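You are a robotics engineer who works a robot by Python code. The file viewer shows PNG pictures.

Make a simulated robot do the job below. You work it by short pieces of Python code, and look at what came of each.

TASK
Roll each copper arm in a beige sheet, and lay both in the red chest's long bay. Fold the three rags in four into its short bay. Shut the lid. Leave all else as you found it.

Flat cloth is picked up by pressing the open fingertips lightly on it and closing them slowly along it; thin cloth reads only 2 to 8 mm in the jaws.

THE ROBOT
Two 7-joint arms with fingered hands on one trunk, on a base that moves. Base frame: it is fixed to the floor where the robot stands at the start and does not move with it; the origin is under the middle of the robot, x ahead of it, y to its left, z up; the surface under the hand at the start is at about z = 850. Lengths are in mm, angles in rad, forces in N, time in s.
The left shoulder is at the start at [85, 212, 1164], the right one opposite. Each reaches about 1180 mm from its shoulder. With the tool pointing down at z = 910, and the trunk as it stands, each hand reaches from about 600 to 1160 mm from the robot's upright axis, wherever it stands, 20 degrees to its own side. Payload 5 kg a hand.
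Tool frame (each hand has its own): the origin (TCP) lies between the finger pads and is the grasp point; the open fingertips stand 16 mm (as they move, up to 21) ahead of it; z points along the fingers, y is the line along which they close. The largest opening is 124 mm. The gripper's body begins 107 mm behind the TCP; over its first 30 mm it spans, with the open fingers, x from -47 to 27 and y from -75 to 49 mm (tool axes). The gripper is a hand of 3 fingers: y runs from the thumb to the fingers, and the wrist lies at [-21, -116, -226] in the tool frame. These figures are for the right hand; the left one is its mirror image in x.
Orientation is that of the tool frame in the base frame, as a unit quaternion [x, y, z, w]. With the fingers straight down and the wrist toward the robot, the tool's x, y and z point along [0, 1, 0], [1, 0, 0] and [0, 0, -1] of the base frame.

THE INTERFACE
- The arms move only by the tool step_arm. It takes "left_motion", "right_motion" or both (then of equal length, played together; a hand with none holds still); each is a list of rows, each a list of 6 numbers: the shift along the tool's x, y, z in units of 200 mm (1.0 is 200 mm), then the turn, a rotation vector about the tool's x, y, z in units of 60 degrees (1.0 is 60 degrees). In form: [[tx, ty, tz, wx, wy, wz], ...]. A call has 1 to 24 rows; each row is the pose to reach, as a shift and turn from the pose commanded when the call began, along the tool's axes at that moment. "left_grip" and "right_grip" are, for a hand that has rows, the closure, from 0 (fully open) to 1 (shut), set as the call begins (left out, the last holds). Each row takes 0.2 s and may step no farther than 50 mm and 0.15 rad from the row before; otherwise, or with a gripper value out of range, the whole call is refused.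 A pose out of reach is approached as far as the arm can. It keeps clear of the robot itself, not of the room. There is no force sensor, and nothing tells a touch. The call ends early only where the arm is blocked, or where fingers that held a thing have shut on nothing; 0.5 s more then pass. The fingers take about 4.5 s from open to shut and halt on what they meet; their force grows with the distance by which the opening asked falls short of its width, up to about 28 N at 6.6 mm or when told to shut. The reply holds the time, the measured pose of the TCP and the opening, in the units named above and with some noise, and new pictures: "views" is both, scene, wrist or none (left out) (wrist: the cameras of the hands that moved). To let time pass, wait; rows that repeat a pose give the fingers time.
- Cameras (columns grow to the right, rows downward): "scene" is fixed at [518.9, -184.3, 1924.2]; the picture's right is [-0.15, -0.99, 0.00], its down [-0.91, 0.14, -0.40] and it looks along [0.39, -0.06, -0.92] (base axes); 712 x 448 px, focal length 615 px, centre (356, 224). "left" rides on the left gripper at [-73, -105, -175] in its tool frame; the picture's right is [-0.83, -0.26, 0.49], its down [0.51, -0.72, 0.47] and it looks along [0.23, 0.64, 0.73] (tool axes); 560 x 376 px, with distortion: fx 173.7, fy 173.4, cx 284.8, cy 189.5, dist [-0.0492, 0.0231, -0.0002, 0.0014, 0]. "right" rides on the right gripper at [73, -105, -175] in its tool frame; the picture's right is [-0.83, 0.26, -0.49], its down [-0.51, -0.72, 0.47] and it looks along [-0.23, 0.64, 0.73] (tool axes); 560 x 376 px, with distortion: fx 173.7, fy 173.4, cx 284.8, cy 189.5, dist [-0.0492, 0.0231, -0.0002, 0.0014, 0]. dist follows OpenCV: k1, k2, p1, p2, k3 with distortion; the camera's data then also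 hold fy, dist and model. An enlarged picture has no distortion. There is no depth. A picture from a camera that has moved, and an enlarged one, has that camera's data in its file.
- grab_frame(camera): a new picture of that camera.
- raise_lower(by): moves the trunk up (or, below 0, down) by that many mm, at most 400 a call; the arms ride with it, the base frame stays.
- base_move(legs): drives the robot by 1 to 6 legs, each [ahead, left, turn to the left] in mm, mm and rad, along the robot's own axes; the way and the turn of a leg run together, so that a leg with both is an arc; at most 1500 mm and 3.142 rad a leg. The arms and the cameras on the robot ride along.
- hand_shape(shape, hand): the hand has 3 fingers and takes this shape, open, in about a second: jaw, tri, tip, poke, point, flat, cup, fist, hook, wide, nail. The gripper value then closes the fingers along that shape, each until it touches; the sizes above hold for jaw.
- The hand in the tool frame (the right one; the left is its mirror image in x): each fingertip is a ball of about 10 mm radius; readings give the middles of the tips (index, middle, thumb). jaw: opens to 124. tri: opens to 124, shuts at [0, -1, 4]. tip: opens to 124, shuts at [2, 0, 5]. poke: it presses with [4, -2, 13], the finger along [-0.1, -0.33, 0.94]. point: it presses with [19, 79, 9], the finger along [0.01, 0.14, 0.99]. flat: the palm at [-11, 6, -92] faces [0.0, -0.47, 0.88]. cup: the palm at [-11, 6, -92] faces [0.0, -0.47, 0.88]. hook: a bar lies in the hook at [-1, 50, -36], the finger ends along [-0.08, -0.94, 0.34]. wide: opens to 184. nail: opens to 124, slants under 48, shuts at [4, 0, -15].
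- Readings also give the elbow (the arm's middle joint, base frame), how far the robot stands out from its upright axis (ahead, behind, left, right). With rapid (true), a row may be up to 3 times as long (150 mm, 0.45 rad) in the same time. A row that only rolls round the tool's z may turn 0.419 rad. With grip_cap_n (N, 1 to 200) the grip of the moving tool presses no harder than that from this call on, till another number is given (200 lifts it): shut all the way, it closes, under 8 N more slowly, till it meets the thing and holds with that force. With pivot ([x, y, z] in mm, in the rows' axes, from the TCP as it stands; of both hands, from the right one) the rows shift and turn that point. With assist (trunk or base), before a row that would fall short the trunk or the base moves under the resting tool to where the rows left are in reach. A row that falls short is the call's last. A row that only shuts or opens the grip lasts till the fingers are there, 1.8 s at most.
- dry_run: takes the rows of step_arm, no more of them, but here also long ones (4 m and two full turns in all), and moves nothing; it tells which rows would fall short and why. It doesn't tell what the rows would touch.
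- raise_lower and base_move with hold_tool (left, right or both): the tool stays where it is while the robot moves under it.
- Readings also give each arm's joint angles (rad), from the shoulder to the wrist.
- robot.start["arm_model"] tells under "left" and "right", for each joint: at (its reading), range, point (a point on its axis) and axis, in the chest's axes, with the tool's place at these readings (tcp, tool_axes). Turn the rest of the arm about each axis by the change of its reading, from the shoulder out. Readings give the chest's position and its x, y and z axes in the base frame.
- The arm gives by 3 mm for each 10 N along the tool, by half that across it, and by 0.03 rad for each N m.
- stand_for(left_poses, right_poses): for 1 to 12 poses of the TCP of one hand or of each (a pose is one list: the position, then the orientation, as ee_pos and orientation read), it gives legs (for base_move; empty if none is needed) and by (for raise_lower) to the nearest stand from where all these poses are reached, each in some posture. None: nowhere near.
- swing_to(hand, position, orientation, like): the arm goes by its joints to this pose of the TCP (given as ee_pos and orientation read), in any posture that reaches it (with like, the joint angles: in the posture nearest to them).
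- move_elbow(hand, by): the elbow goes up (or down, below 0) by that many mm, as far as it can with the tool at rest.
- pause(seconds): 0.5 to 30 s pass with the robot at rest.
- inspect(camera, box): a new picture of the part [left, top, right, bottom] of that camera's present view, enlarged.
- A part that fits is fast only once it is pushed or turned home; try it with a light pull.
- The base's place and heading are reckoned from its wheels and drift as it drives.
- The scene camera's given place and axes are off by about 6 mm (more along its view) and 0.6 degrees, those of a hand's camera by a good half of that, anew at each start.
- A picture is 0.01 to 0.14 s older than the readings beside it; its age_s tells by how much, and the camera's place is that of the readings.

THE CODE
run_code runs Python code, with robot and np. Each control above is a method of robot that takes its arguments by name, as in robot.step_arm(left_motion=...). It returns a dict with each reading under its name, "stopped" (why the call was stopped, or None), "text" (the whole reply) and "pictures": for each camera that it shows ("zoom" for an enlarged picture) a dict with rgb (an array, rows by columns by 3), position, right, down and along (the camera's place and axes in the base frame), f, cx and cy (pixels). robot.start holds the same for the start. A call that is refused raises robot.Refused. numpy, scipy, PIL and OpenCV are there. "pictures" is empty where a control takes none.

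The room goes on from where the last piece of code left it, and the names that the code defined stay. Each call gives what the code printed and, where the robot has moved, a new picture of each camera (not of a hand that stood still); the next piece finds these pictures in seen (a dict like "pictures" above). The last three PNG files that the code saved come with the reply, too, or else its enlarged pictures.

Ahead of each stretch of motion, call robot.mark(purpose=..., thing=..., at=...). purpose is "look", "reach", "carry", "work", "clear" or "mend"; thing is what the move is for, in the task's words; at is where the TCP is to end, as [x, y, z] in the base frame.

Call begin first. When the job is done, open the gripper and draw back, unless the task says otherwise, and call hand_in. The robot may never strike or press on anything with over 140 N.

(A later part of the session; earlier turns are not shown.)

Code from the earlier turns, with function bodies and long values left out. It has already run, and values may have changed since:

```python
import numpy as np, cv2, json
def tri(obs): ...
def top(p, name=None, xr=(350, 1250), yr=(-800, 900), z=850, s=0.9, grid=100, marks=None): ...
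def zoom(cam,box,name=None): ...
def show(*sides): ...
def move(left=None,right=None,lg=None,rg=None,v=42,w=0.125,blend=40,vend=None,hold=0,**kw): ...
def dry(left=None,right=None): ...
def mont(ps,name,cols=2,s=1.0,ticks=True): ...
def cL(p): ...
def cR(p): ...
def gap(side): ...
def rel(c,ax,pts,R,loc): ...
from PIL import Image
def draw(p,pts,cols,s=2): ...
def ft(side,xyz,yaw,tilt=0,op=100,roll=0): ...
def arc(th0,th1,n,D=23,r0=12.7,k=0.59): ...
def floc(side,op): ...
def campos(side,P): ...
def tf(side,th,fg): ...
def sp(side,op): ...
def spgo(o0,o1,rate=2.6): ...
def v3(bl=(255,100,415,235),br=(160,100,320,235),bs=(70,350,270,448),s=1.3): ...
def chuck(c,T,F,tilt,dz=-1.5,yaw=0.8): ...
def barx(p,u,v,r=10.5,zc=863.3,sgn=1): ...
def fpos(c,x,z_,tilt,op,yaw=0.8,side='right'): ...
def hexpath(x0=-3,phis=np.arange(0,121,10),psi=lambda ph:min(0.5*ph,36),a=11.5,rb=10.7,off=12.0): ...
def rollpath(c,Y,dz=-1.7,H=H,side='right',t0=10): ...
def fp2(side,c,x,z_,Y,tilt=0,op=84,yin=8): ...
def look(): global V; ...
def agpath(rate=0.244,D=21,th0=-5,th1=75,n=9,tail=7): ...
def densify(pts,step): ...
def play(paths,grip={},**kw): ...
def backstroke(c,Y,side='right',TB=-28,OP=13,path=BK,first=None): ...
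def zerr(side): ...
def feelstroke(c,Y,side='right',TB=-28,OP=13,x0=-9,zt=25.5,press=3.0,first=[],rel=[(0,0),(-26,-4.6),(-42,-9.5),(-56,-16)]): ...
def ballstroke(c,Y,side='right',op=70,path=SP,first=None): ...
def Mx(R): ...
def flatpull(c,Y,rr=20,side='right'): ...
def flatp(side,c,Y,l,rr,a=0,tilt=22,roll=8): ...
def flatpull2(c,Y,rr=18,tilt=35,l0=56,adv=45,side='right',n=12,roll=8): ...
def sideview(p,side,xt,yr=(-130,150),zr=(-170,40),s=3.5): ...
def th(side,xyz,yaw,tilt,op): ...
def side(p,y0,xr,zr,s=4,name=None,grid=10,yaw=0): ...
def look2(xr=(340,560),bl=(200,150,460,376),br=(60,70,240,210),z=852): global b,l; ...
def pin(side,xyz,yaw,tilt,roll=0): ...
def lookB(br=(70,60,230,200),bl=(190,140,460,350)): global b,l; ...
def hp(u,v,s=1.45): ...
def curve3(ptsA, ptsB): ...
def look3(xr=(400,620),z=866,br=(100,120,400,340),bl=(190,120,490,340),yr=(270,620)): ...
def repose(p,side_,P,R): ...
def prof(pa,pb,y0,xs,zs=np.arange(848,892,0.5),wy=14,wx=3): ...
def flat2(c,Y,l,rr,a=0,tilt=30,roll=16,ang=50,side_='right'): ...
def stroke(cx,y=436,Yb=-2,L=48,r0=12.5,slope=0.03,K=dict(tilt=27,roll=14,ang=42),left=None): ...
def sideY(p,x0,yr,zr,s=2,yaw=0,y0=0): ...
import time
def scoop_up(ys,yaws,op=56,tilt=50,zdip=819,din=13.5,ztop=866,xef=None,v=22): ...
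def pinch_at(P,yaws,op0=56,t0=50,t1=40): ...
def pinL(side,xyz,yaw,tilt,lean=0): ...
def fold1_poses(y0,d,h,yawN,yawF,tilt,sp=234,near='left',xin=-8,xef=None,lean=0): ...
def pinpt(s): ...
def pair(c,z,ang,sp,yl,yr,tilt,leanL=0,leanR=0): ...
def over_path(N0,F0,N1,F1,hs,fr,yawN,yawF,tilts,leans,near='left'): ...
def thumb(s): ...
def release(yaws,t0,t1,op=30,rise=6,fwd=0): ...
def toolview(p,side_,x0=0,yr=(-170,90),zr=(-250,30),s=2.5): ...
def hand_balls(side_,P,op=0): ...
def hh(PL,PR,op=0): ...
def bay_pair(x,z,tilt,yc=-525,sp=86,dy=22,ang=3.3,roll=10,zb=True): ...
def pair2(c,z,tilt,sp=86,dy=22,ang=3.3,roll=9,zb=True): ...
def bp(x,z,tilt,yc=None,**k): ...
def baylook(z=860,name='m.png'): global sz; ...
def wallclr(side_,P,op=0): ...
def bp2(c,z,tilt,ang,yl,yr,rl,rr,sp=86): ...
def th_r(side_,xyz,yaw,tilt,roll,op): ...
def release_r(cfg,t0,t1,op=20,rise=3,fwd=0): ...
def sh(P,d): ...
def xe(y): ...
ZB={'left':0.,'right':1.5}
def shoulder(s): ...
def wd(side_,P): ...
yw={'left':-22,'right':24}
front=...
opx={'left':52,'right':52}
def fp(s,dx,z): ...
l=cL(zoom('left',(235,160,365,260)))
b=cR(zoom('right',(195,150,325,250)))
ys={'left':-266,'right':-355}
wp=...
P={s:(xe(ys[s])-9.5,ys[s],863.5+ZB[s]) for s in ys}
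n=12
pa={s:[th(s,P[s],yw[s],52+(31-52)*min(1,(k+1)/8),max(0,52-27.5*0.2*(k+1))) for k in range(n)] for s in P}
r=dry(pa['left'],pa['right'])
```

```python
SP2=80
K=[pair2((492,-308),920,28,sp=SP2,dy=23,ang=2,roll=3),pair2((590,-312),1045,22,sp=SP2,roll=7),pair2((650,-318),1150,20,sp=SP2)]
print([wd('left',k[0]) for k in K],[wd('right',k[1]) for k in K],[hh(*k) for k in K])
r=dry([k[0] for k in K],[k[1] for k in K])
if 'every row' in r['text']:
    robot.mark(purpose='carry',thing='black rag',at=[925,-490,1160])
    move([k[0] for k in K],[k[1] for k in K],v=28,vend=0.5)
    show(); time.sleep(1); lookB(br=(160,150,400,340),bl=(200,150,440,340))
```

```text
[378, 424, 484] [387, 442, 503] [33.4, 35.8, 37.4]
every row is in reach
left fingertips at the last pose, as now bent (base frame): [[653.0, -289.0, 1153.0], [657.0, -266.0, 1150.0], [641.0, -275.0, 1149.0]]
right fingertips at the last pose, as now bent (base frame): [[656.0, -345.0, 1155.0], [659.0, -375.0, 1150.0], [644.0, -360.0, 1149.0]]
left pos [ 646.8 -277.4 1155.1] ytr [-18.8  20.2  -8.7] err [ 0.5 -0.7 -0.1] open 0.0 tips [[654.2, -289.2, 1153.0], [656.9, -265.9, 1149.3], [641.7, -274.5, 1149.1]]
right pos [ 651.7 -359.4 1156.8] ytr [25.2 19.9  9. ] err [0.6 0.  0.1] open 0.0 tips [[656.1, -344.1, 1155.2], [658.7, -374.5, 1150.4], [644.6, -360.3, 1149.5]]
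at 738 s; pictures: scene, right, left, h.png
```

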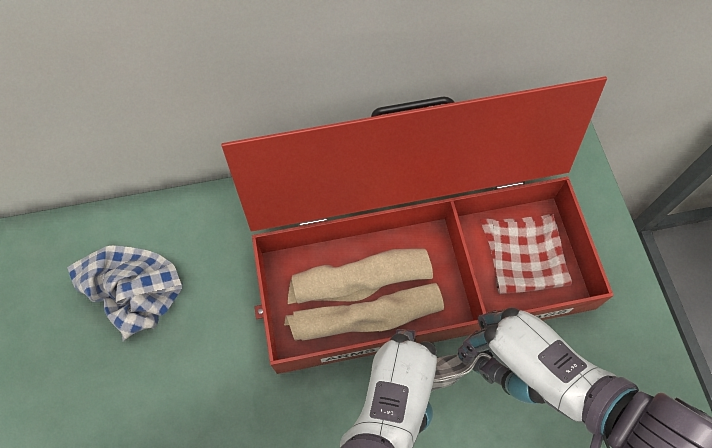

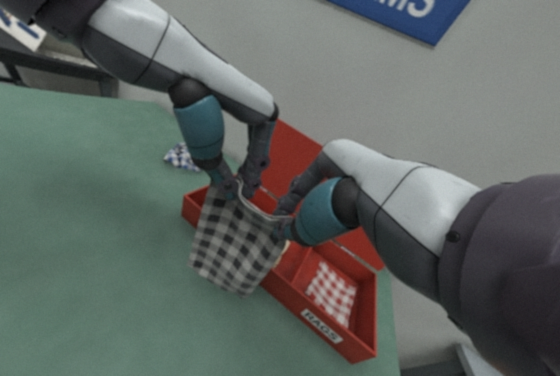

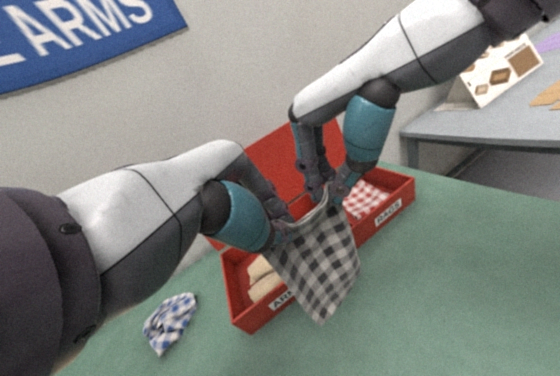

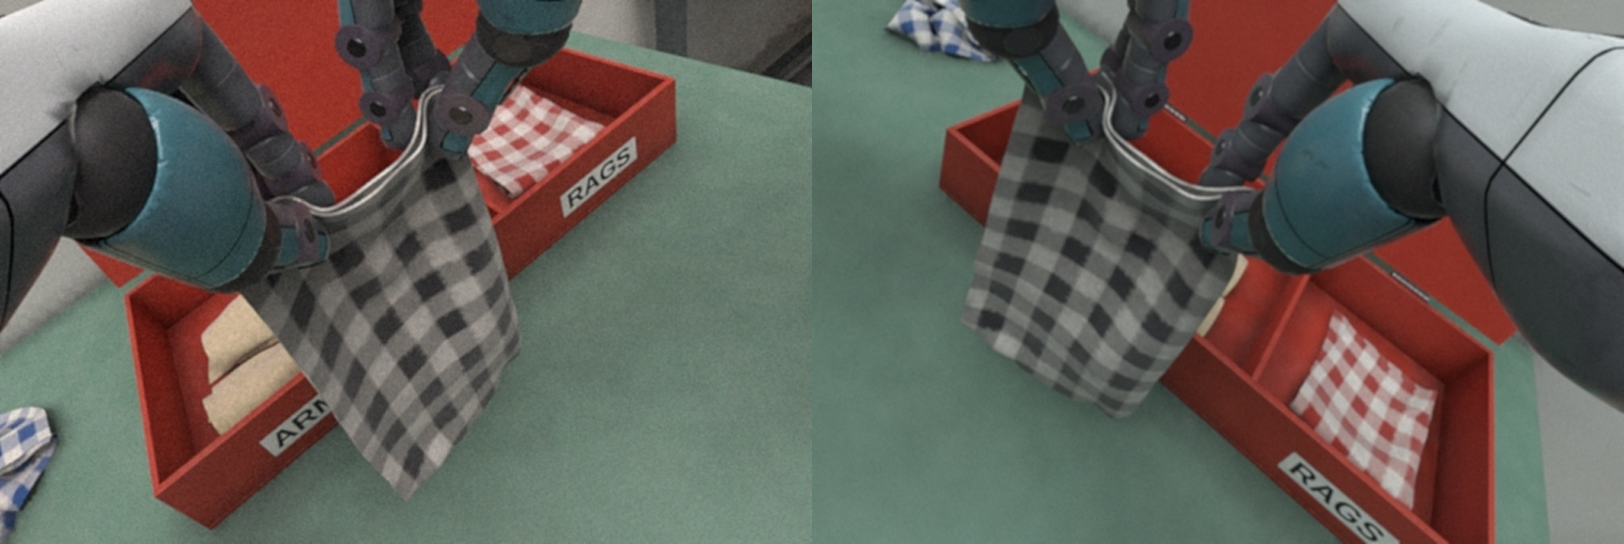

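```python
BY=-550
K=[pair2((690,-350),1225,20,sp=SP2),pair2((830,-490),1228,20,sp=SP2),bp(912,1220,20,sp=SP2),bp(925,1158,18,sp=SP2)]
r=dry([k[0] for k in K+[bp(800,1000,15,sp=SP2)]],[k[1] for k in K+[bp(800,1000,15,sp=SP2)]])
if 'every row' in r['text']:
    move([k[0] for k in K],[k[1] for k in K],v=30,vend=0.15)
    show(); time.sleep(2)
    lookB(br=(140,130,420,376),bl=(180,130,460,376))
```

```text
every row is in reach
left fingertips at the last pose, as now bent (base frame): [[803.0, -524.0, 1002.0], [807.0, -501.0, 999.0], [791.0, -510.0, 999.0]]
right fingertips at the last pose, as now bent (base frame): [[806.0, -580.0, 1004.0], [808.0, -610.0, 1000.0], [794.0, -597.0, 999.0]]
left pos [ 922.  -507.  1162.6] ytr [-19.2  17.8  -9.1] err [ 0.2 -0.9 -0.6] open 0.0 tips [[929.1, -518.9, 1160.1], [932.0, -495.6, 1156.5], [916.7, -504.0, 1156.8]]
right pos [ 926.5 -589.6 1163.6] ytr [25.  17.9  9. ] err [ 0.6 -0.9 -1.1] open 0.0 tips [[930.8, -574.4, 1161.6], [933.3, -604.8, 1157.2], [919.2, -590.6, 1156.6]]
at 749 s; pictures: scene, right, left, h.png
```

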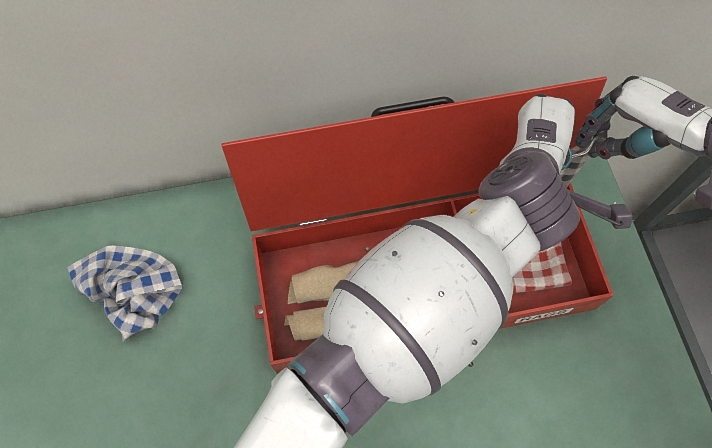

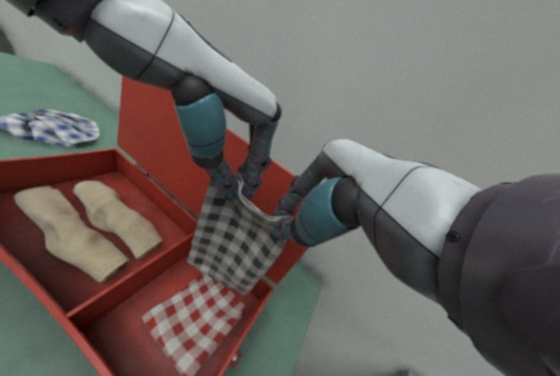

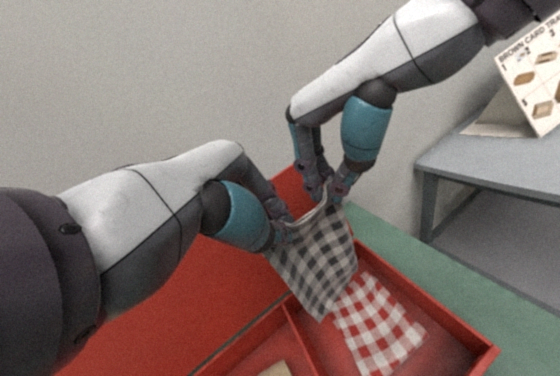

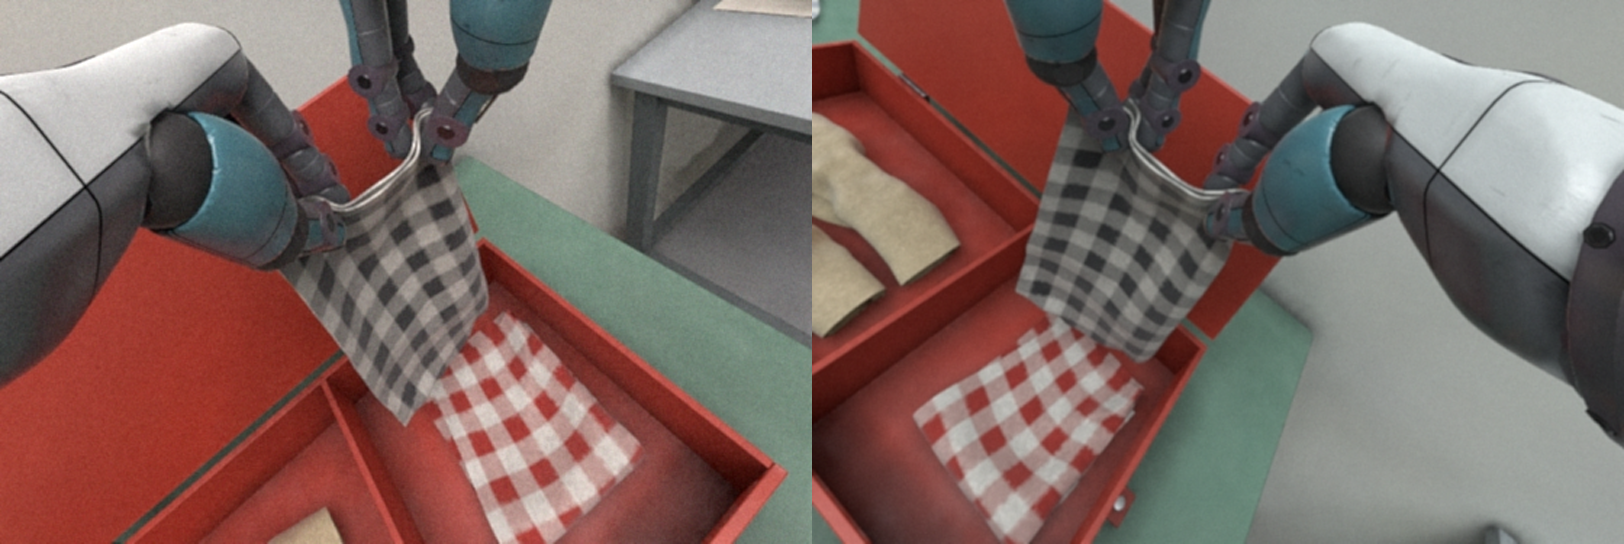

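```python
print(tri([hp(406,426),hp(1016,290)]),tri([hp(488,303),hp(1143,361)]))
print('red near-left',tri([hp(497,560-15),hp(914,413)]),'red near-right',tri([hp(641,447),hp(1008,545)]))
print('divider top back',tri([hp(324,380),hp(1047,222)]))
l=cL(zoom('left',(290,230,390,330))); b=cR(zoom('right',(175,230,275,320))); mont([l,b],'h.png',s=1.45)
```

```text
(array([ 902.792, -464.013,  914.462]), [1.9, 1.9]) (array([ 951.864, -598.702,  887.869]), [2.6, 2.6])
red near-left (array([ 816.594, -475.667,  845.684]), [5.4, 5.4]) red near-right (array([ 805.023, -607.427,  885.179]), [0.2, 0.2])
divider top back (array([ 983.324, -409.714,  898.52 ]), [2.0, 2.0])
at 753 s; pictures: h.png
```

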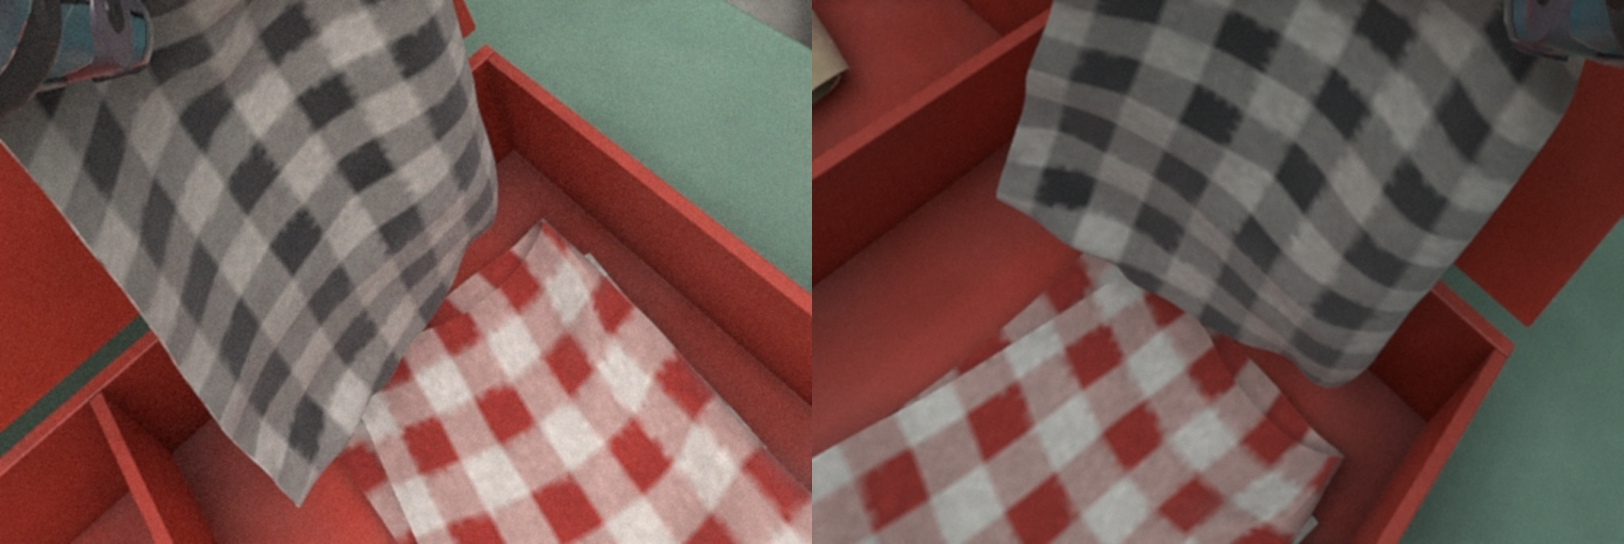

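```python
BY=-557
K=[bp(930,1138,18,sp=SP2),bp(918,1118,18,sp=SP2),bp(855,1052,17,sp=SP2),bp(792,990,15,sp=SP2)]
robot.mark(purpose='work',thing='black rag',at=[float(v) for v in K[-1][0][0]])
move([k[0] for k in K],[k[1] for k in K],v=20,vend=0.2,blend=12)
show()
lookB(br=(140,130,420,376),bl=(180,130,460,376)); baylook(z=872)
```

```text
left pos [ 789.3 -519.9  994.5] ytr [-19.1  15.1  -8.7] err [ 0.2 -0.2 -0.8] open 0.0 tips [[796.2, -531.8, 991.5], [799.1, -508.4, 988.2], [783.8, -516.7, 989.0]]
right pos [ 793.7 -601.9  996.1] ytr [24.7 15.3  9.2] err [ 0.6  0.2 -0.7] open 0.0 tips [[797.9, -586.7, 993.7], [800.3, -617.1, 989.7], [786.1, -603.0, 989.4]]
at 757 s; pictures: scene, right, left, h.png, m.png
```

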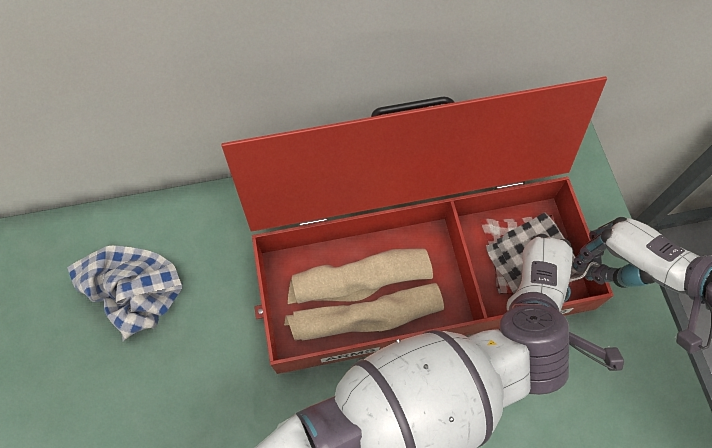

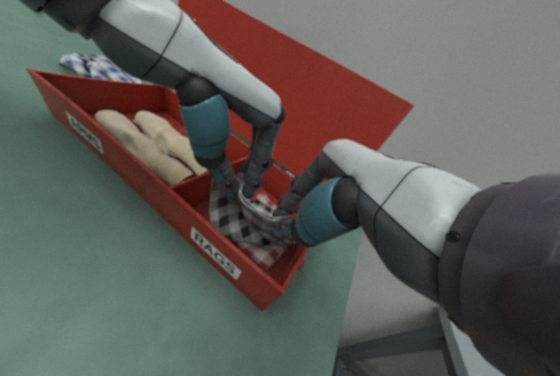

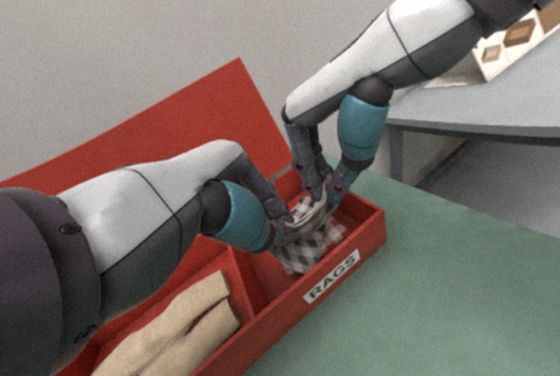

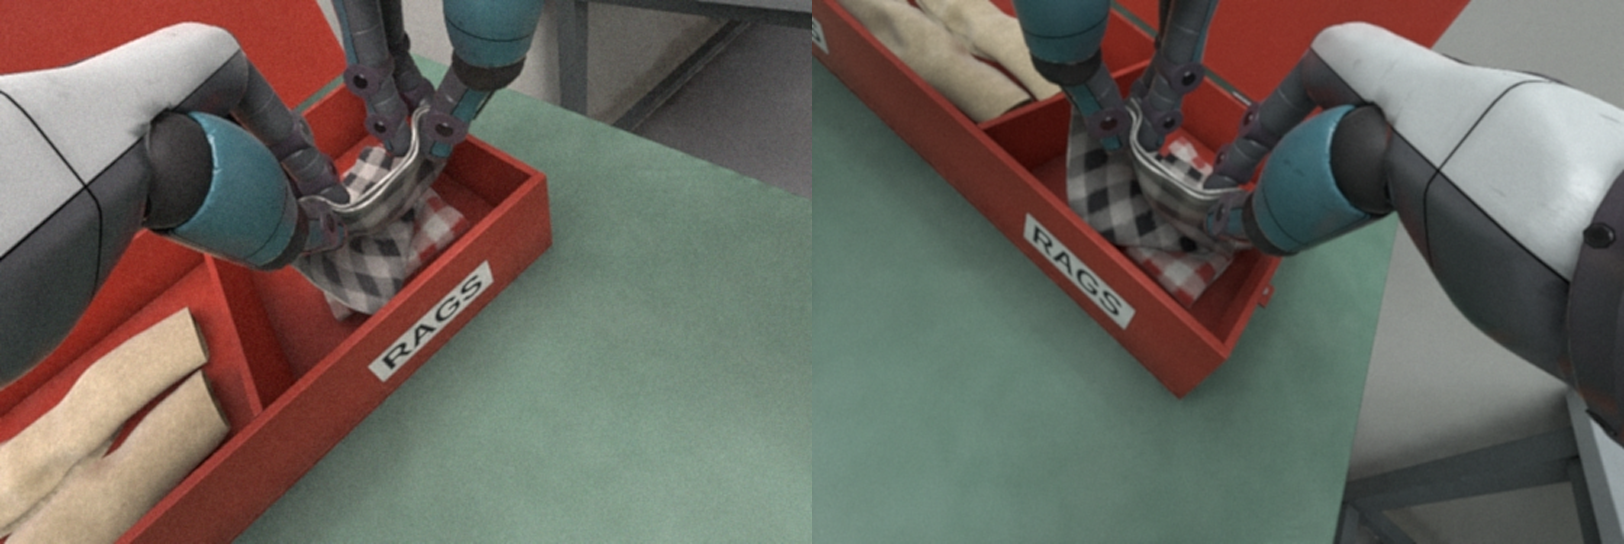

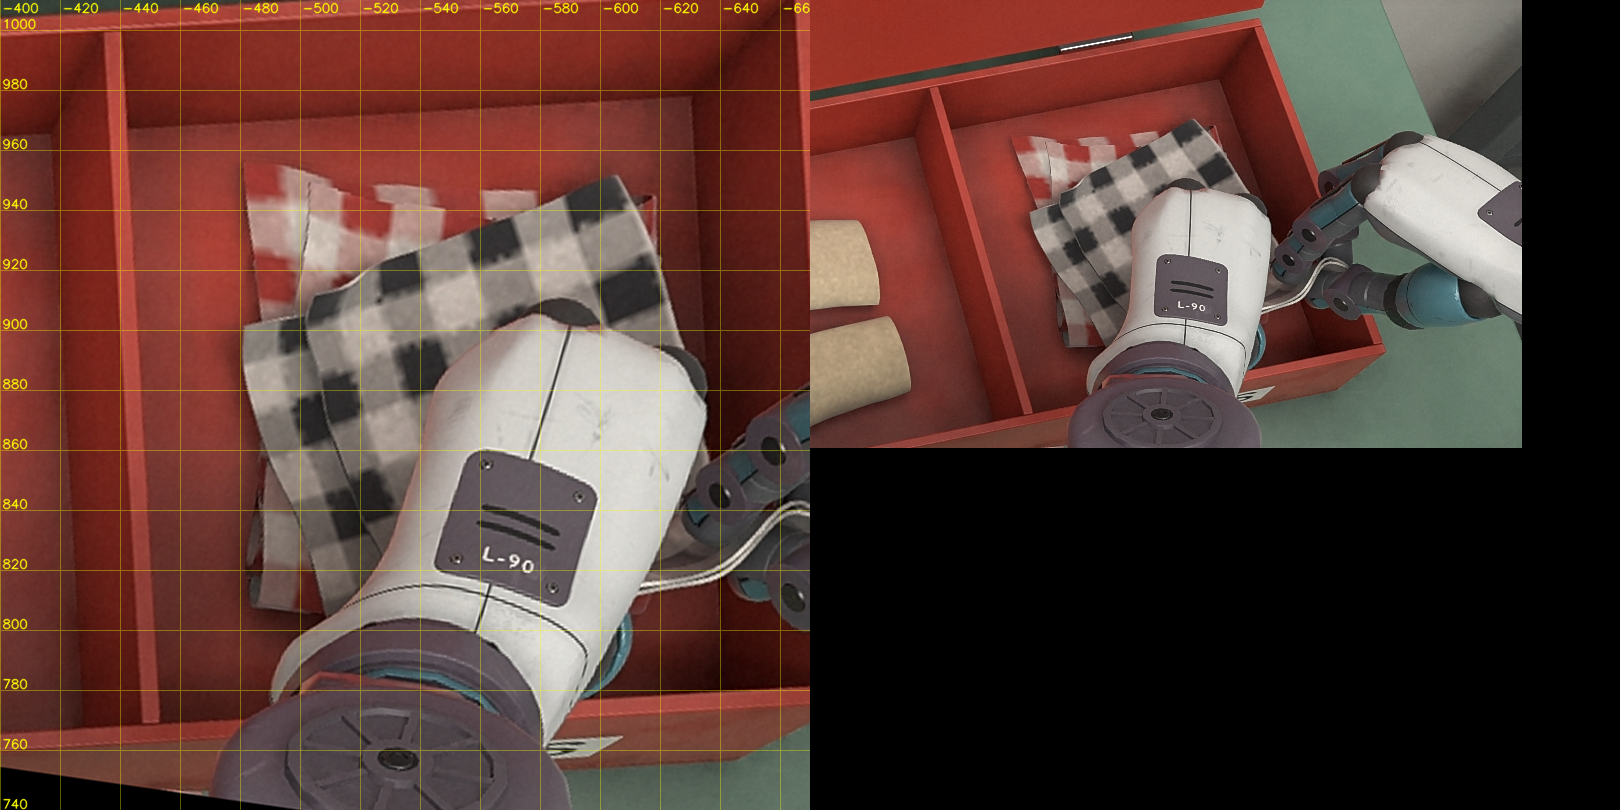

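```python
K=[bp2((828,-566),985,13,8,-17,24,-9,9,sp=SP2),bp2((868,-564),948,10,16,-12,26,-10,8,sp=SP2),bp2((892,-562),914,8,21,-10,26,-11,7,sp=SP2),bp2((899,-561),896,8,21,-10,26,-11,7,sp=SP2)]
for k in K: print(hh(*k),wallclr('left',k[0]),wallclr('right',k[1]))
r=dry([k[0] for k in K],[k[1] for k in K])
```

```text
33.9 {'front': 63, 'back': 142, 'right': 113, 'div': 85, 'lid': 140, 'zmin': 974} {'front': 67, 'back': 135, 'right': 50, 'div': 160, 'lid': 133, 'zmin': 974}
32.5 {'front': 66, 'back': 95, 'right': 101, 'div': 71, 'lid': 98, 'zmin': 937} {'front': 83, 'back': 77, 'right': 24, 'div': 151, 'lid': 79, 'zmin': 938}
25.1 {'front': 69, 'back': 62, 'right': 99, 'div': 65, 'lid': 71, 'zmin': 902} {'front': 95, 'back': 37, 'right': 16, 'div': 143, 'lid': 44, 'zmin': 904}
25.1 {'front': 70, 'back': 53, 'right': 100, 'div': 61, 'lid': 61, 'zmin': 884} {'front': 98, 'back': 27, 'right': 11, 'div': 141, 'lid': 34, 'zmin': 886}
every row is in reach
left fingertips at the last pose, as now bent (base frame): [[891.0, -533.0, 897.0], [892.0, -510.0, 894.0], [877.0, -521.0, 896.0]]
right fingertips at the last pose, as now bent (base frame): [[917.0, -585.0, 898.0], [920.0, -614.0, 897.0], [905.0, -602.0, 896.0]]
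at 761 s; pictures: scene
```

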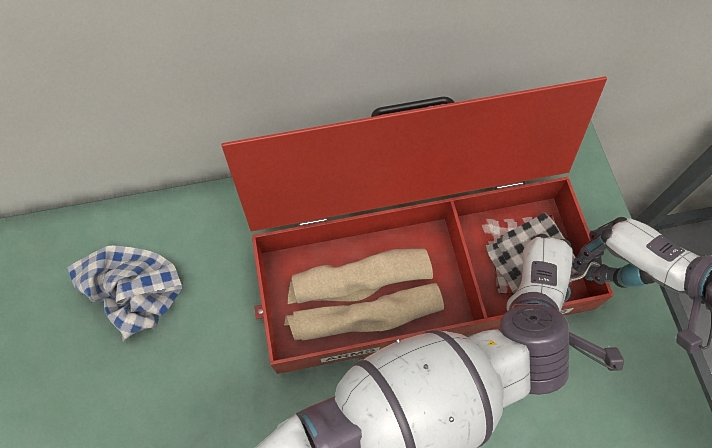

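```python
K=[bp2((828,-564),985,13,8,-18,23,-10,8,sp=SP2),bp2((868,-562),948,10,16,-15,22,-12,6,sp=SP2),bp2((891,-560),914,8,21,-14,21,-13,5,sp=SP2),bp2((898,-559),897,8,21,-14,21,-13,5,sp=SP2)]
print(hh(*K[-1]),wallclr('left',K[-1][0]),wallclr('right',K[-1][1]))
move([k[0] for k in K],[k[1] for k in K],v=20,vend=0.2,blend=20)
show()
lookB(br=(140,130,420,376),bl=(180,130,460,376)); baylook(z=878)
```

```text
22.1 {'front': 71, 'back': 52, 'right': 102, 'div': 55, 'lid': 60, 'zmin': 885} {'front': 95, 'back': 29, 'right': 17, 'div': 140, 'lid': 37, 'zmin': 887}
left pos [ 883.9 -521.1  901.4] ytr [-13.9   7.9 -12.9] err [ 0.5 -0.8 -0.9] open 0.0 tips [[891.2, -532.6, 897.8], [891.9, -509.3, 893.4], [877.5, -518.5, 896.7]]
right pos [ 912.4 -597.   903.1] ytr [21.2  8.   5.2] err [ 0.5  0.  -0.8] open 0.0 tips [[917.0, -582.4, 898.6], [917.7, -613.2, 897.9], [904.2, -598.5, 897.3]]
at 765 s; pictures: scene, right, left, h.png, m.png
```

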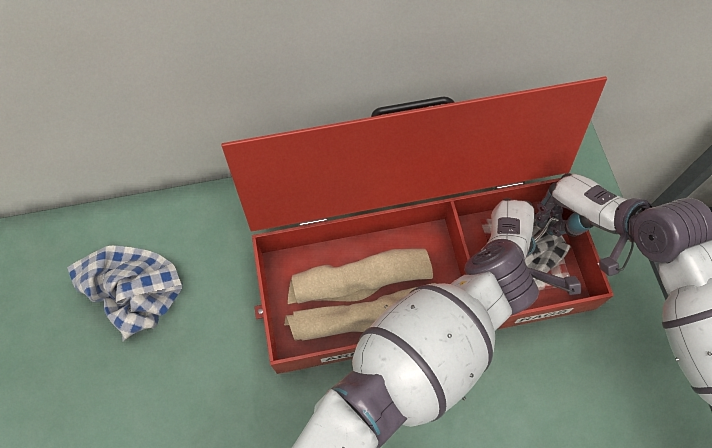

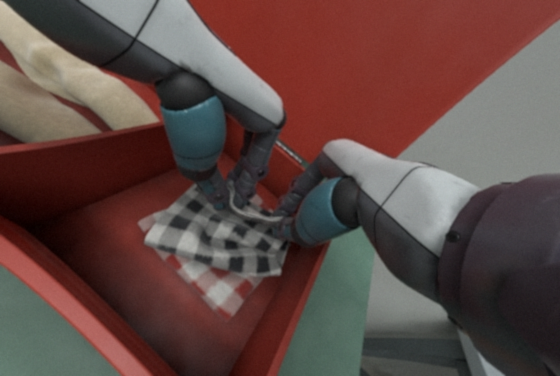

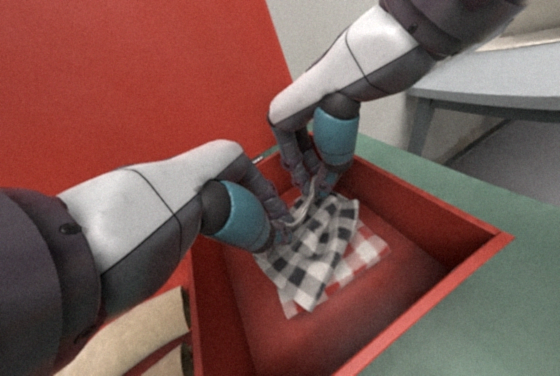

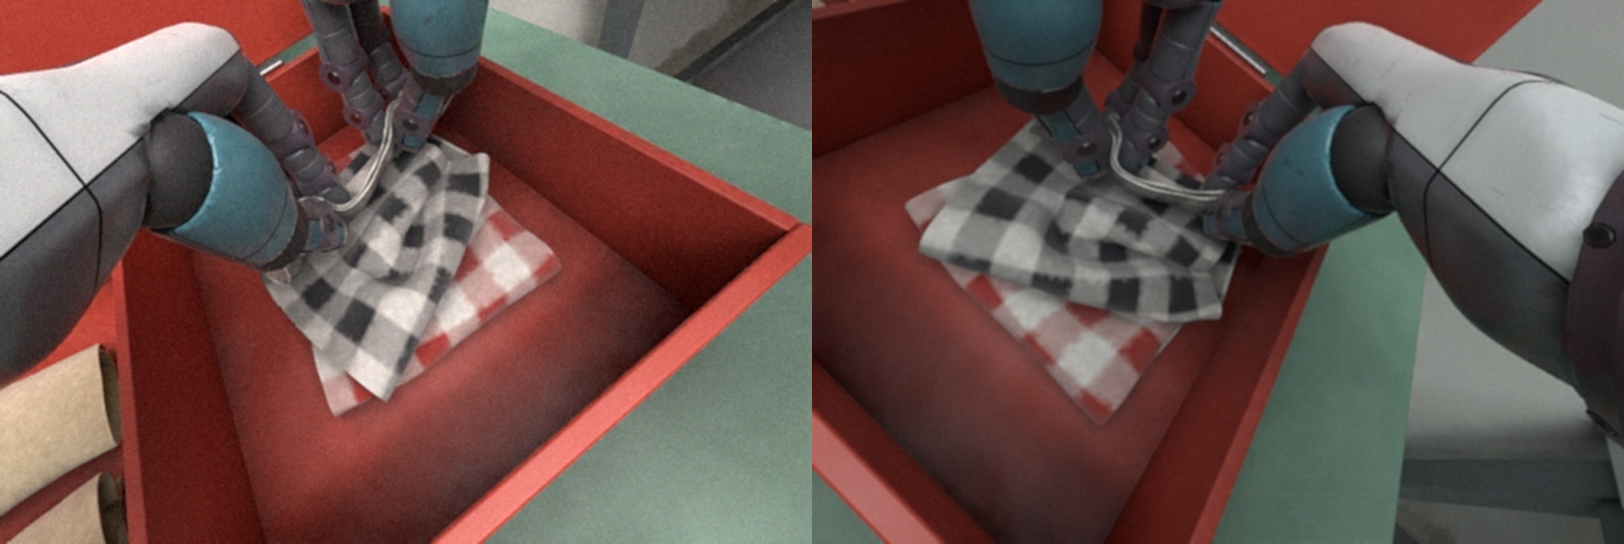

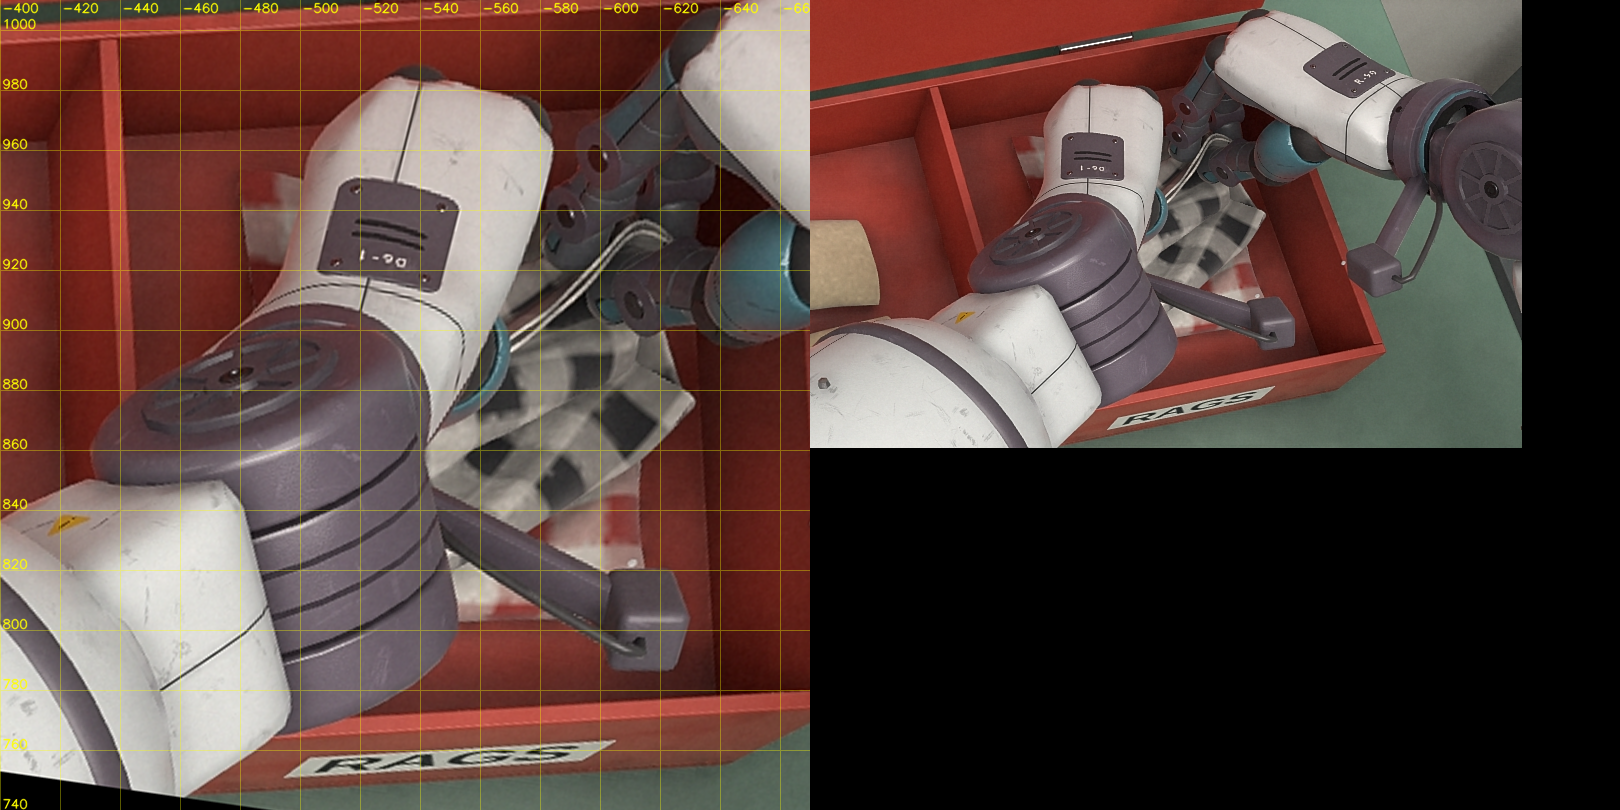

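```python
def bq(c,z,tilt,ang,dy=22,roll=9): return bp2(c,z,tilt,ang,ang-dy,ang+dy,-roll,roll,sp=SP2)
K=[bp2((880,-559),960,10,18,-14,22,-12,6,sp=SP2),bq((895,-555),1060,15,6),bq((925,-548),1158,18,-8)]
for k in K: print(hh(*k),wallclr('left',k[0]),wallclr('right',k[1]))
r=dry([k[0] for k in K],[k[1] for k in K])
if 'every row' in r['text']:
    robot.mark(purpose='mend',thing='black rag',at=[float(v) for v in K[-1][0][0]])
    move([k[0] for k in K],[k[1] for k in K],v=24,vend=0.15)
    show(); time.sleep(3)
    lookB(br=(160,180,320,340),bl=(260,180,420,350))
```

```text
27.1 {'front': 82, 'back': 90, 'right': 107, 'div': 70, 'lid': 89, 'zmin': 949} {'front': 100, 'back': 71, 'right': 34, 'div': 148, 'lid': 68, 'zmin': 950}
34.1 {'front': 163, 'back': 138, 'right': 166, 'div': 136, 'lid': 86, 'zmin': 1049} {'front': 167, 'back': 135, 'right': 123, 'div': 192, 'lid': 80, 'zmin': 1049}
36.1 {'front': 266, 'back': 218, 'right': 250, 'div': 225, 'lid': 62, 'zmin': 1146} {'front': 256, 'back': 222, 'right': 219, 'div': 263, 'lid': 82, 'zmin': 1146}
every row is in reach
left fingertips at the last pose, as now bent (base frame): [[934.0, -520.0, 1160.0], [942.0, -499.0, 1157.0], [925.0, -504.0, 1156.0]]
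right fingertips at the last pose, as now bent (base frame): [[926.0, -576.0, 1162.0], [923.0, -605.0, 1158.0], [911.0, -589.0, 1157.0]]
left pos [ 929.9 -508.1 1162.2] ytr [-29.9  17.7  -9.1] err [ 0.3 -1.2 -1. ] open 0.0 tips [[934.7, -521.1, 1159.7], [941.8, -498.7, 1156.0], [925.2, -504.1, 1156.5]]
right pos [ 918.4 -589.2 1163.4] ytr [14.3 17.8  9.2] err [ 0.3 -0.4 -1.3] open 0.0 tips [[925.5, -575.0, 1161.4], [922.3, -605.3, 1156.9], [911.0, -588.8, 1156.4]]
at 775 s; pictures: scene, right, left, h.png
```

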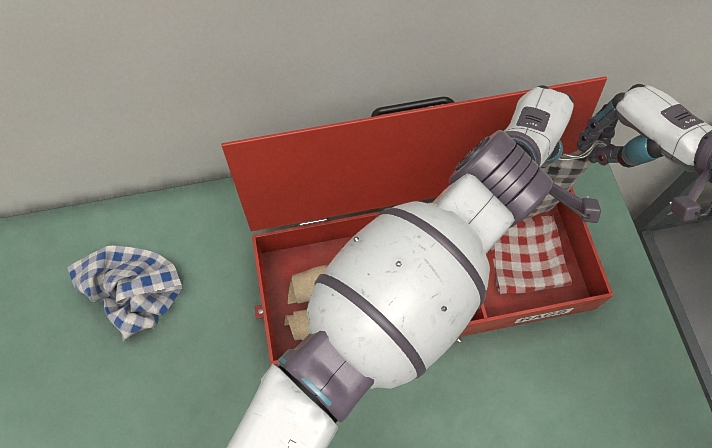

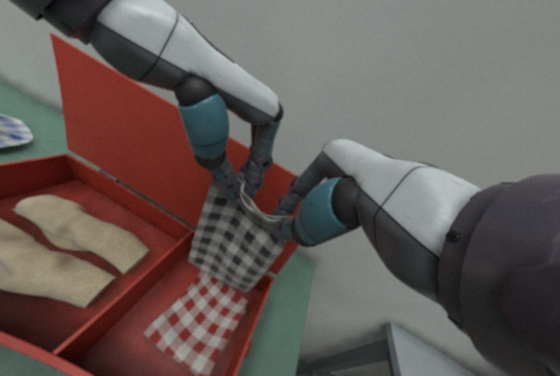

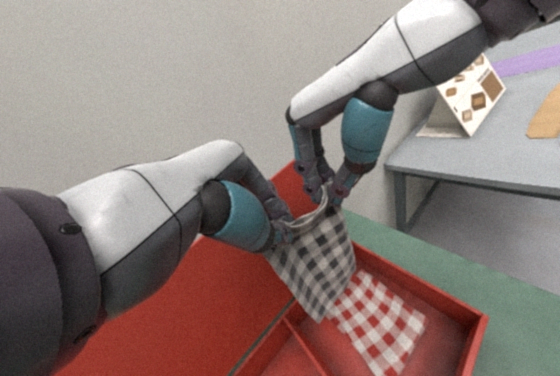

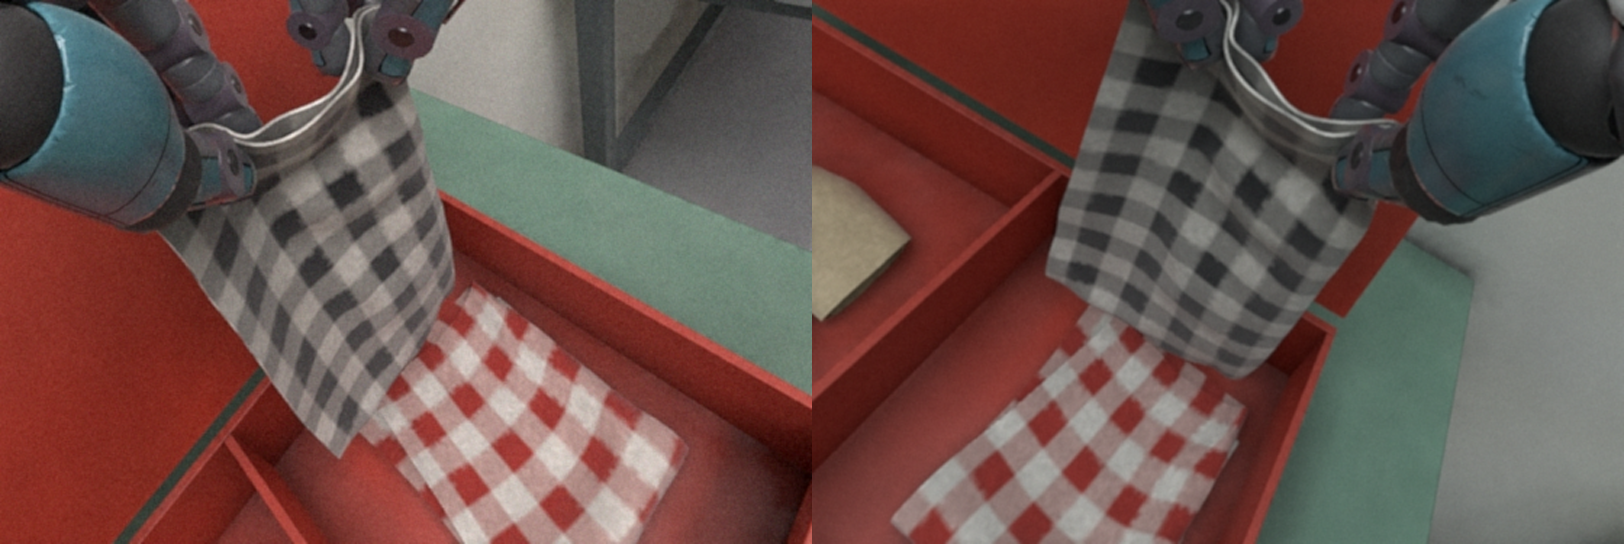

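```python
print('L',tri([hp(339,459),hp(1046,273)]),'R',tri([hp(453,288),hp(1240,379)]))
print('red far-right',tri([hp(472,284),hp(1247,405)]),'divider',tri([hp(229,434),hp(1060,170)]))
mont([sideY(p,935,(-640,-430),(850,1170),s=2.6) for p in (l,b)]+[top(p,None,xr=(880,1000),yr=(-640,-430),z=900,s=2.6,grid=20) for p in (l,b)],'m.png',cols=4)
Image.open('m.png').resize((1900,int(Image.open('m.png').size[1]*1900/Image.open('m.png').size[0]))).save('m.png')
```

```text
L (array([ 921.743, -460.129,  907.386]), [2.6, 2.6]) R (array([ 955.401, -603.543,  857.943]), [4.6, 4.6])
red far-right (array([ 949.768, -618.102,  847.059]), [3.4, 3.4]) divider (array([ 978.704, -414.501,  915.22 ]), [2.5, 2.5])
at 775 s; pictures: m.png
```

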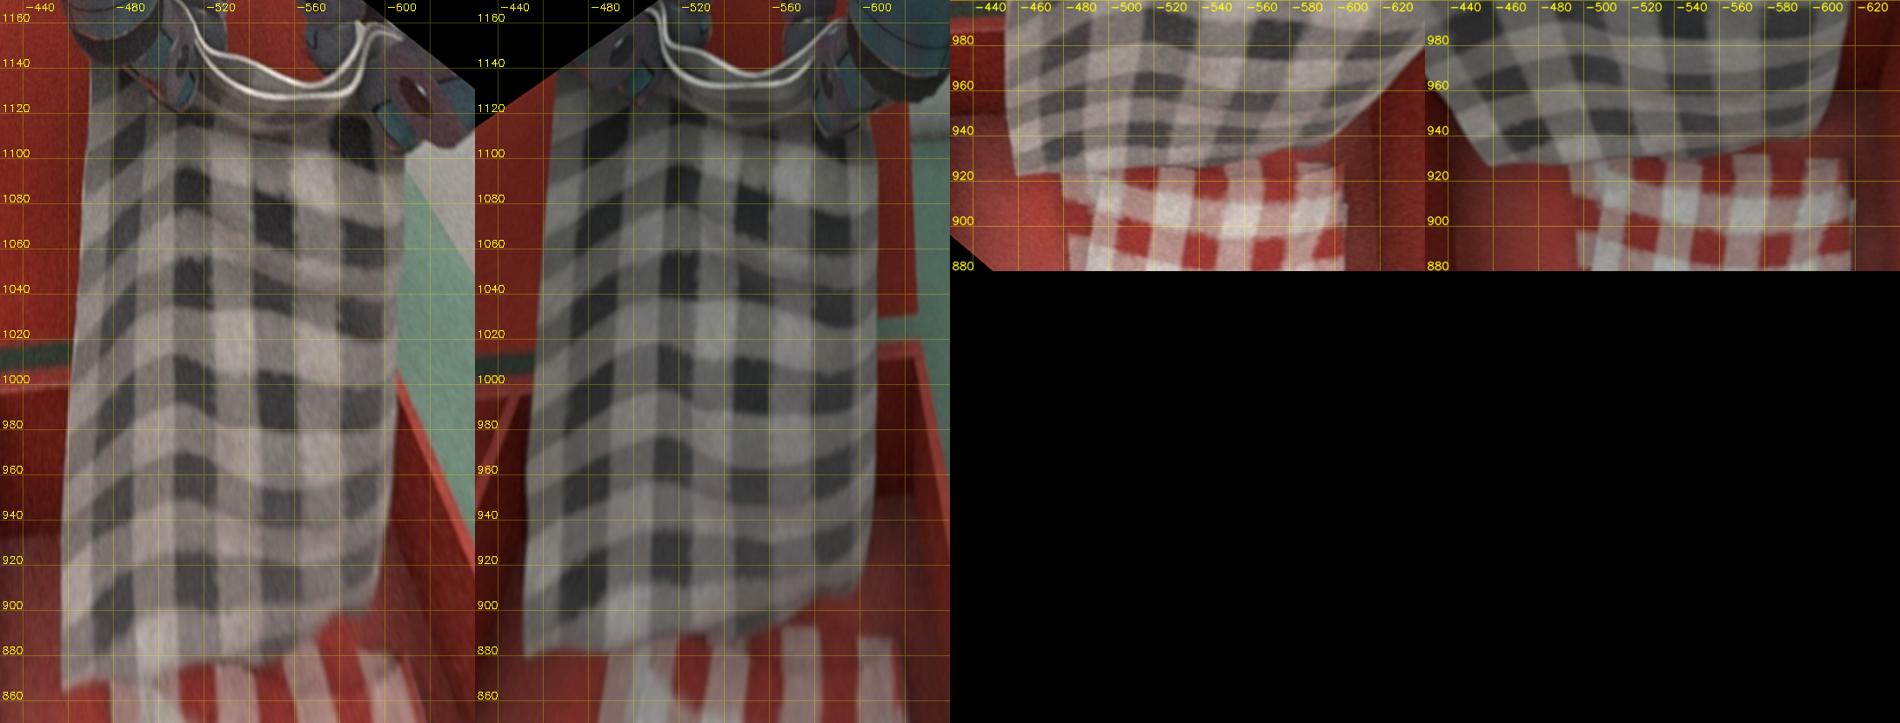

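```python
K=[bq((944,-560),1150,18,-9),bq((936,-561),1124,18,-9),bq((862,-564),1045,17,-5),bq((786,-567),968,15,0)]
for k in K: print(hh(*k),wallclr('left',k[0]),wallclr('right',k[1]))
r=dry([k[0] for k in K],[k[1] for k in K])
if 'every row' in r['text']:
    robot.mark(purpose='work',thing='black rag',at=[float(v) for v in K[-1][0][0]])
    move([k[0] for k in K[:1]],[k[1] for k in K[:1]],v=12,vend=0.3)
    move([k[0] for k in K[1:]],[k[1] for k in K[1:]],v=20,vend=0.2,blend=12)
    show()
    lookB(br=(160,150,360,320),bl=(230,150,430,330)); baylook(z=872)
```

```text
36.1 {'front': 271, 'back': 208, 'right': 237, 'div': 222, 'lid': 41, 'zmin': 1138} {'front': 259, 'back': 210, 'right': 209, 'div': 264, 'lid': 63, 'zmin': 1138}
36.1 {'front': 246, 'back': 183, 'right': 213, 'div': 198, 'lid': 45, 'zmin': 1112} {'front': 233, 'back': 186, 'right': 183, 'div': 244, 'lid': 67, 'zmin': 1112}
35.4 {'front': 136, 'back': 140, 'right': 149, 'div': 129, 'lid': 108, 'zmin': 1034} {'front': 129, 'back': 149, 'right': 106, 'div': 189, 'lid': 123, 'zmin': 1034}
34.1 {'front': 27, 'back': 169, 'right': 107, 'div': 77, 'lid': 174, 'zmin': 957} {'front': 26, 'back': 174, 'right': 36, 'div': 155, 'lid': 179, 'zmin': 957}
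every row is in reach
left fingertips at the last pose, as now bent (base frame): [[791.0, -538.0, 970.0], [796.0, -515.0, 967.0], [779.0, -523.0, 967.0]]
right fingertips at the last pose, as now bent (base frame): [[790.0, -594.0, 972.0], [792.0, -624.0, 968.0], [778.0, -610.0, 967.0]]
left pos [ 785.8 -526.2  972.6] ytr [-22.2  14.9  -9. ] err [ 0.7 -0.5 -0.7] open 0.0 tips [[792.1, -538.4, 969.6], [796.2, -515.3, 966.2], [780.4, -522.8, 967.2]]
right pos [ 785.5 -608.7  973.4] ytr [21.9 15.1  9.1] err [ 0.4 -0.4 -1.4] open 0.0 tips [[790.4, -593.7, 970.9], [791.3, -624.3, 967.0], [777.8, -609.5, 966.7]]
at 781 s; pictures: scene, right, left, h.png, m.png
```

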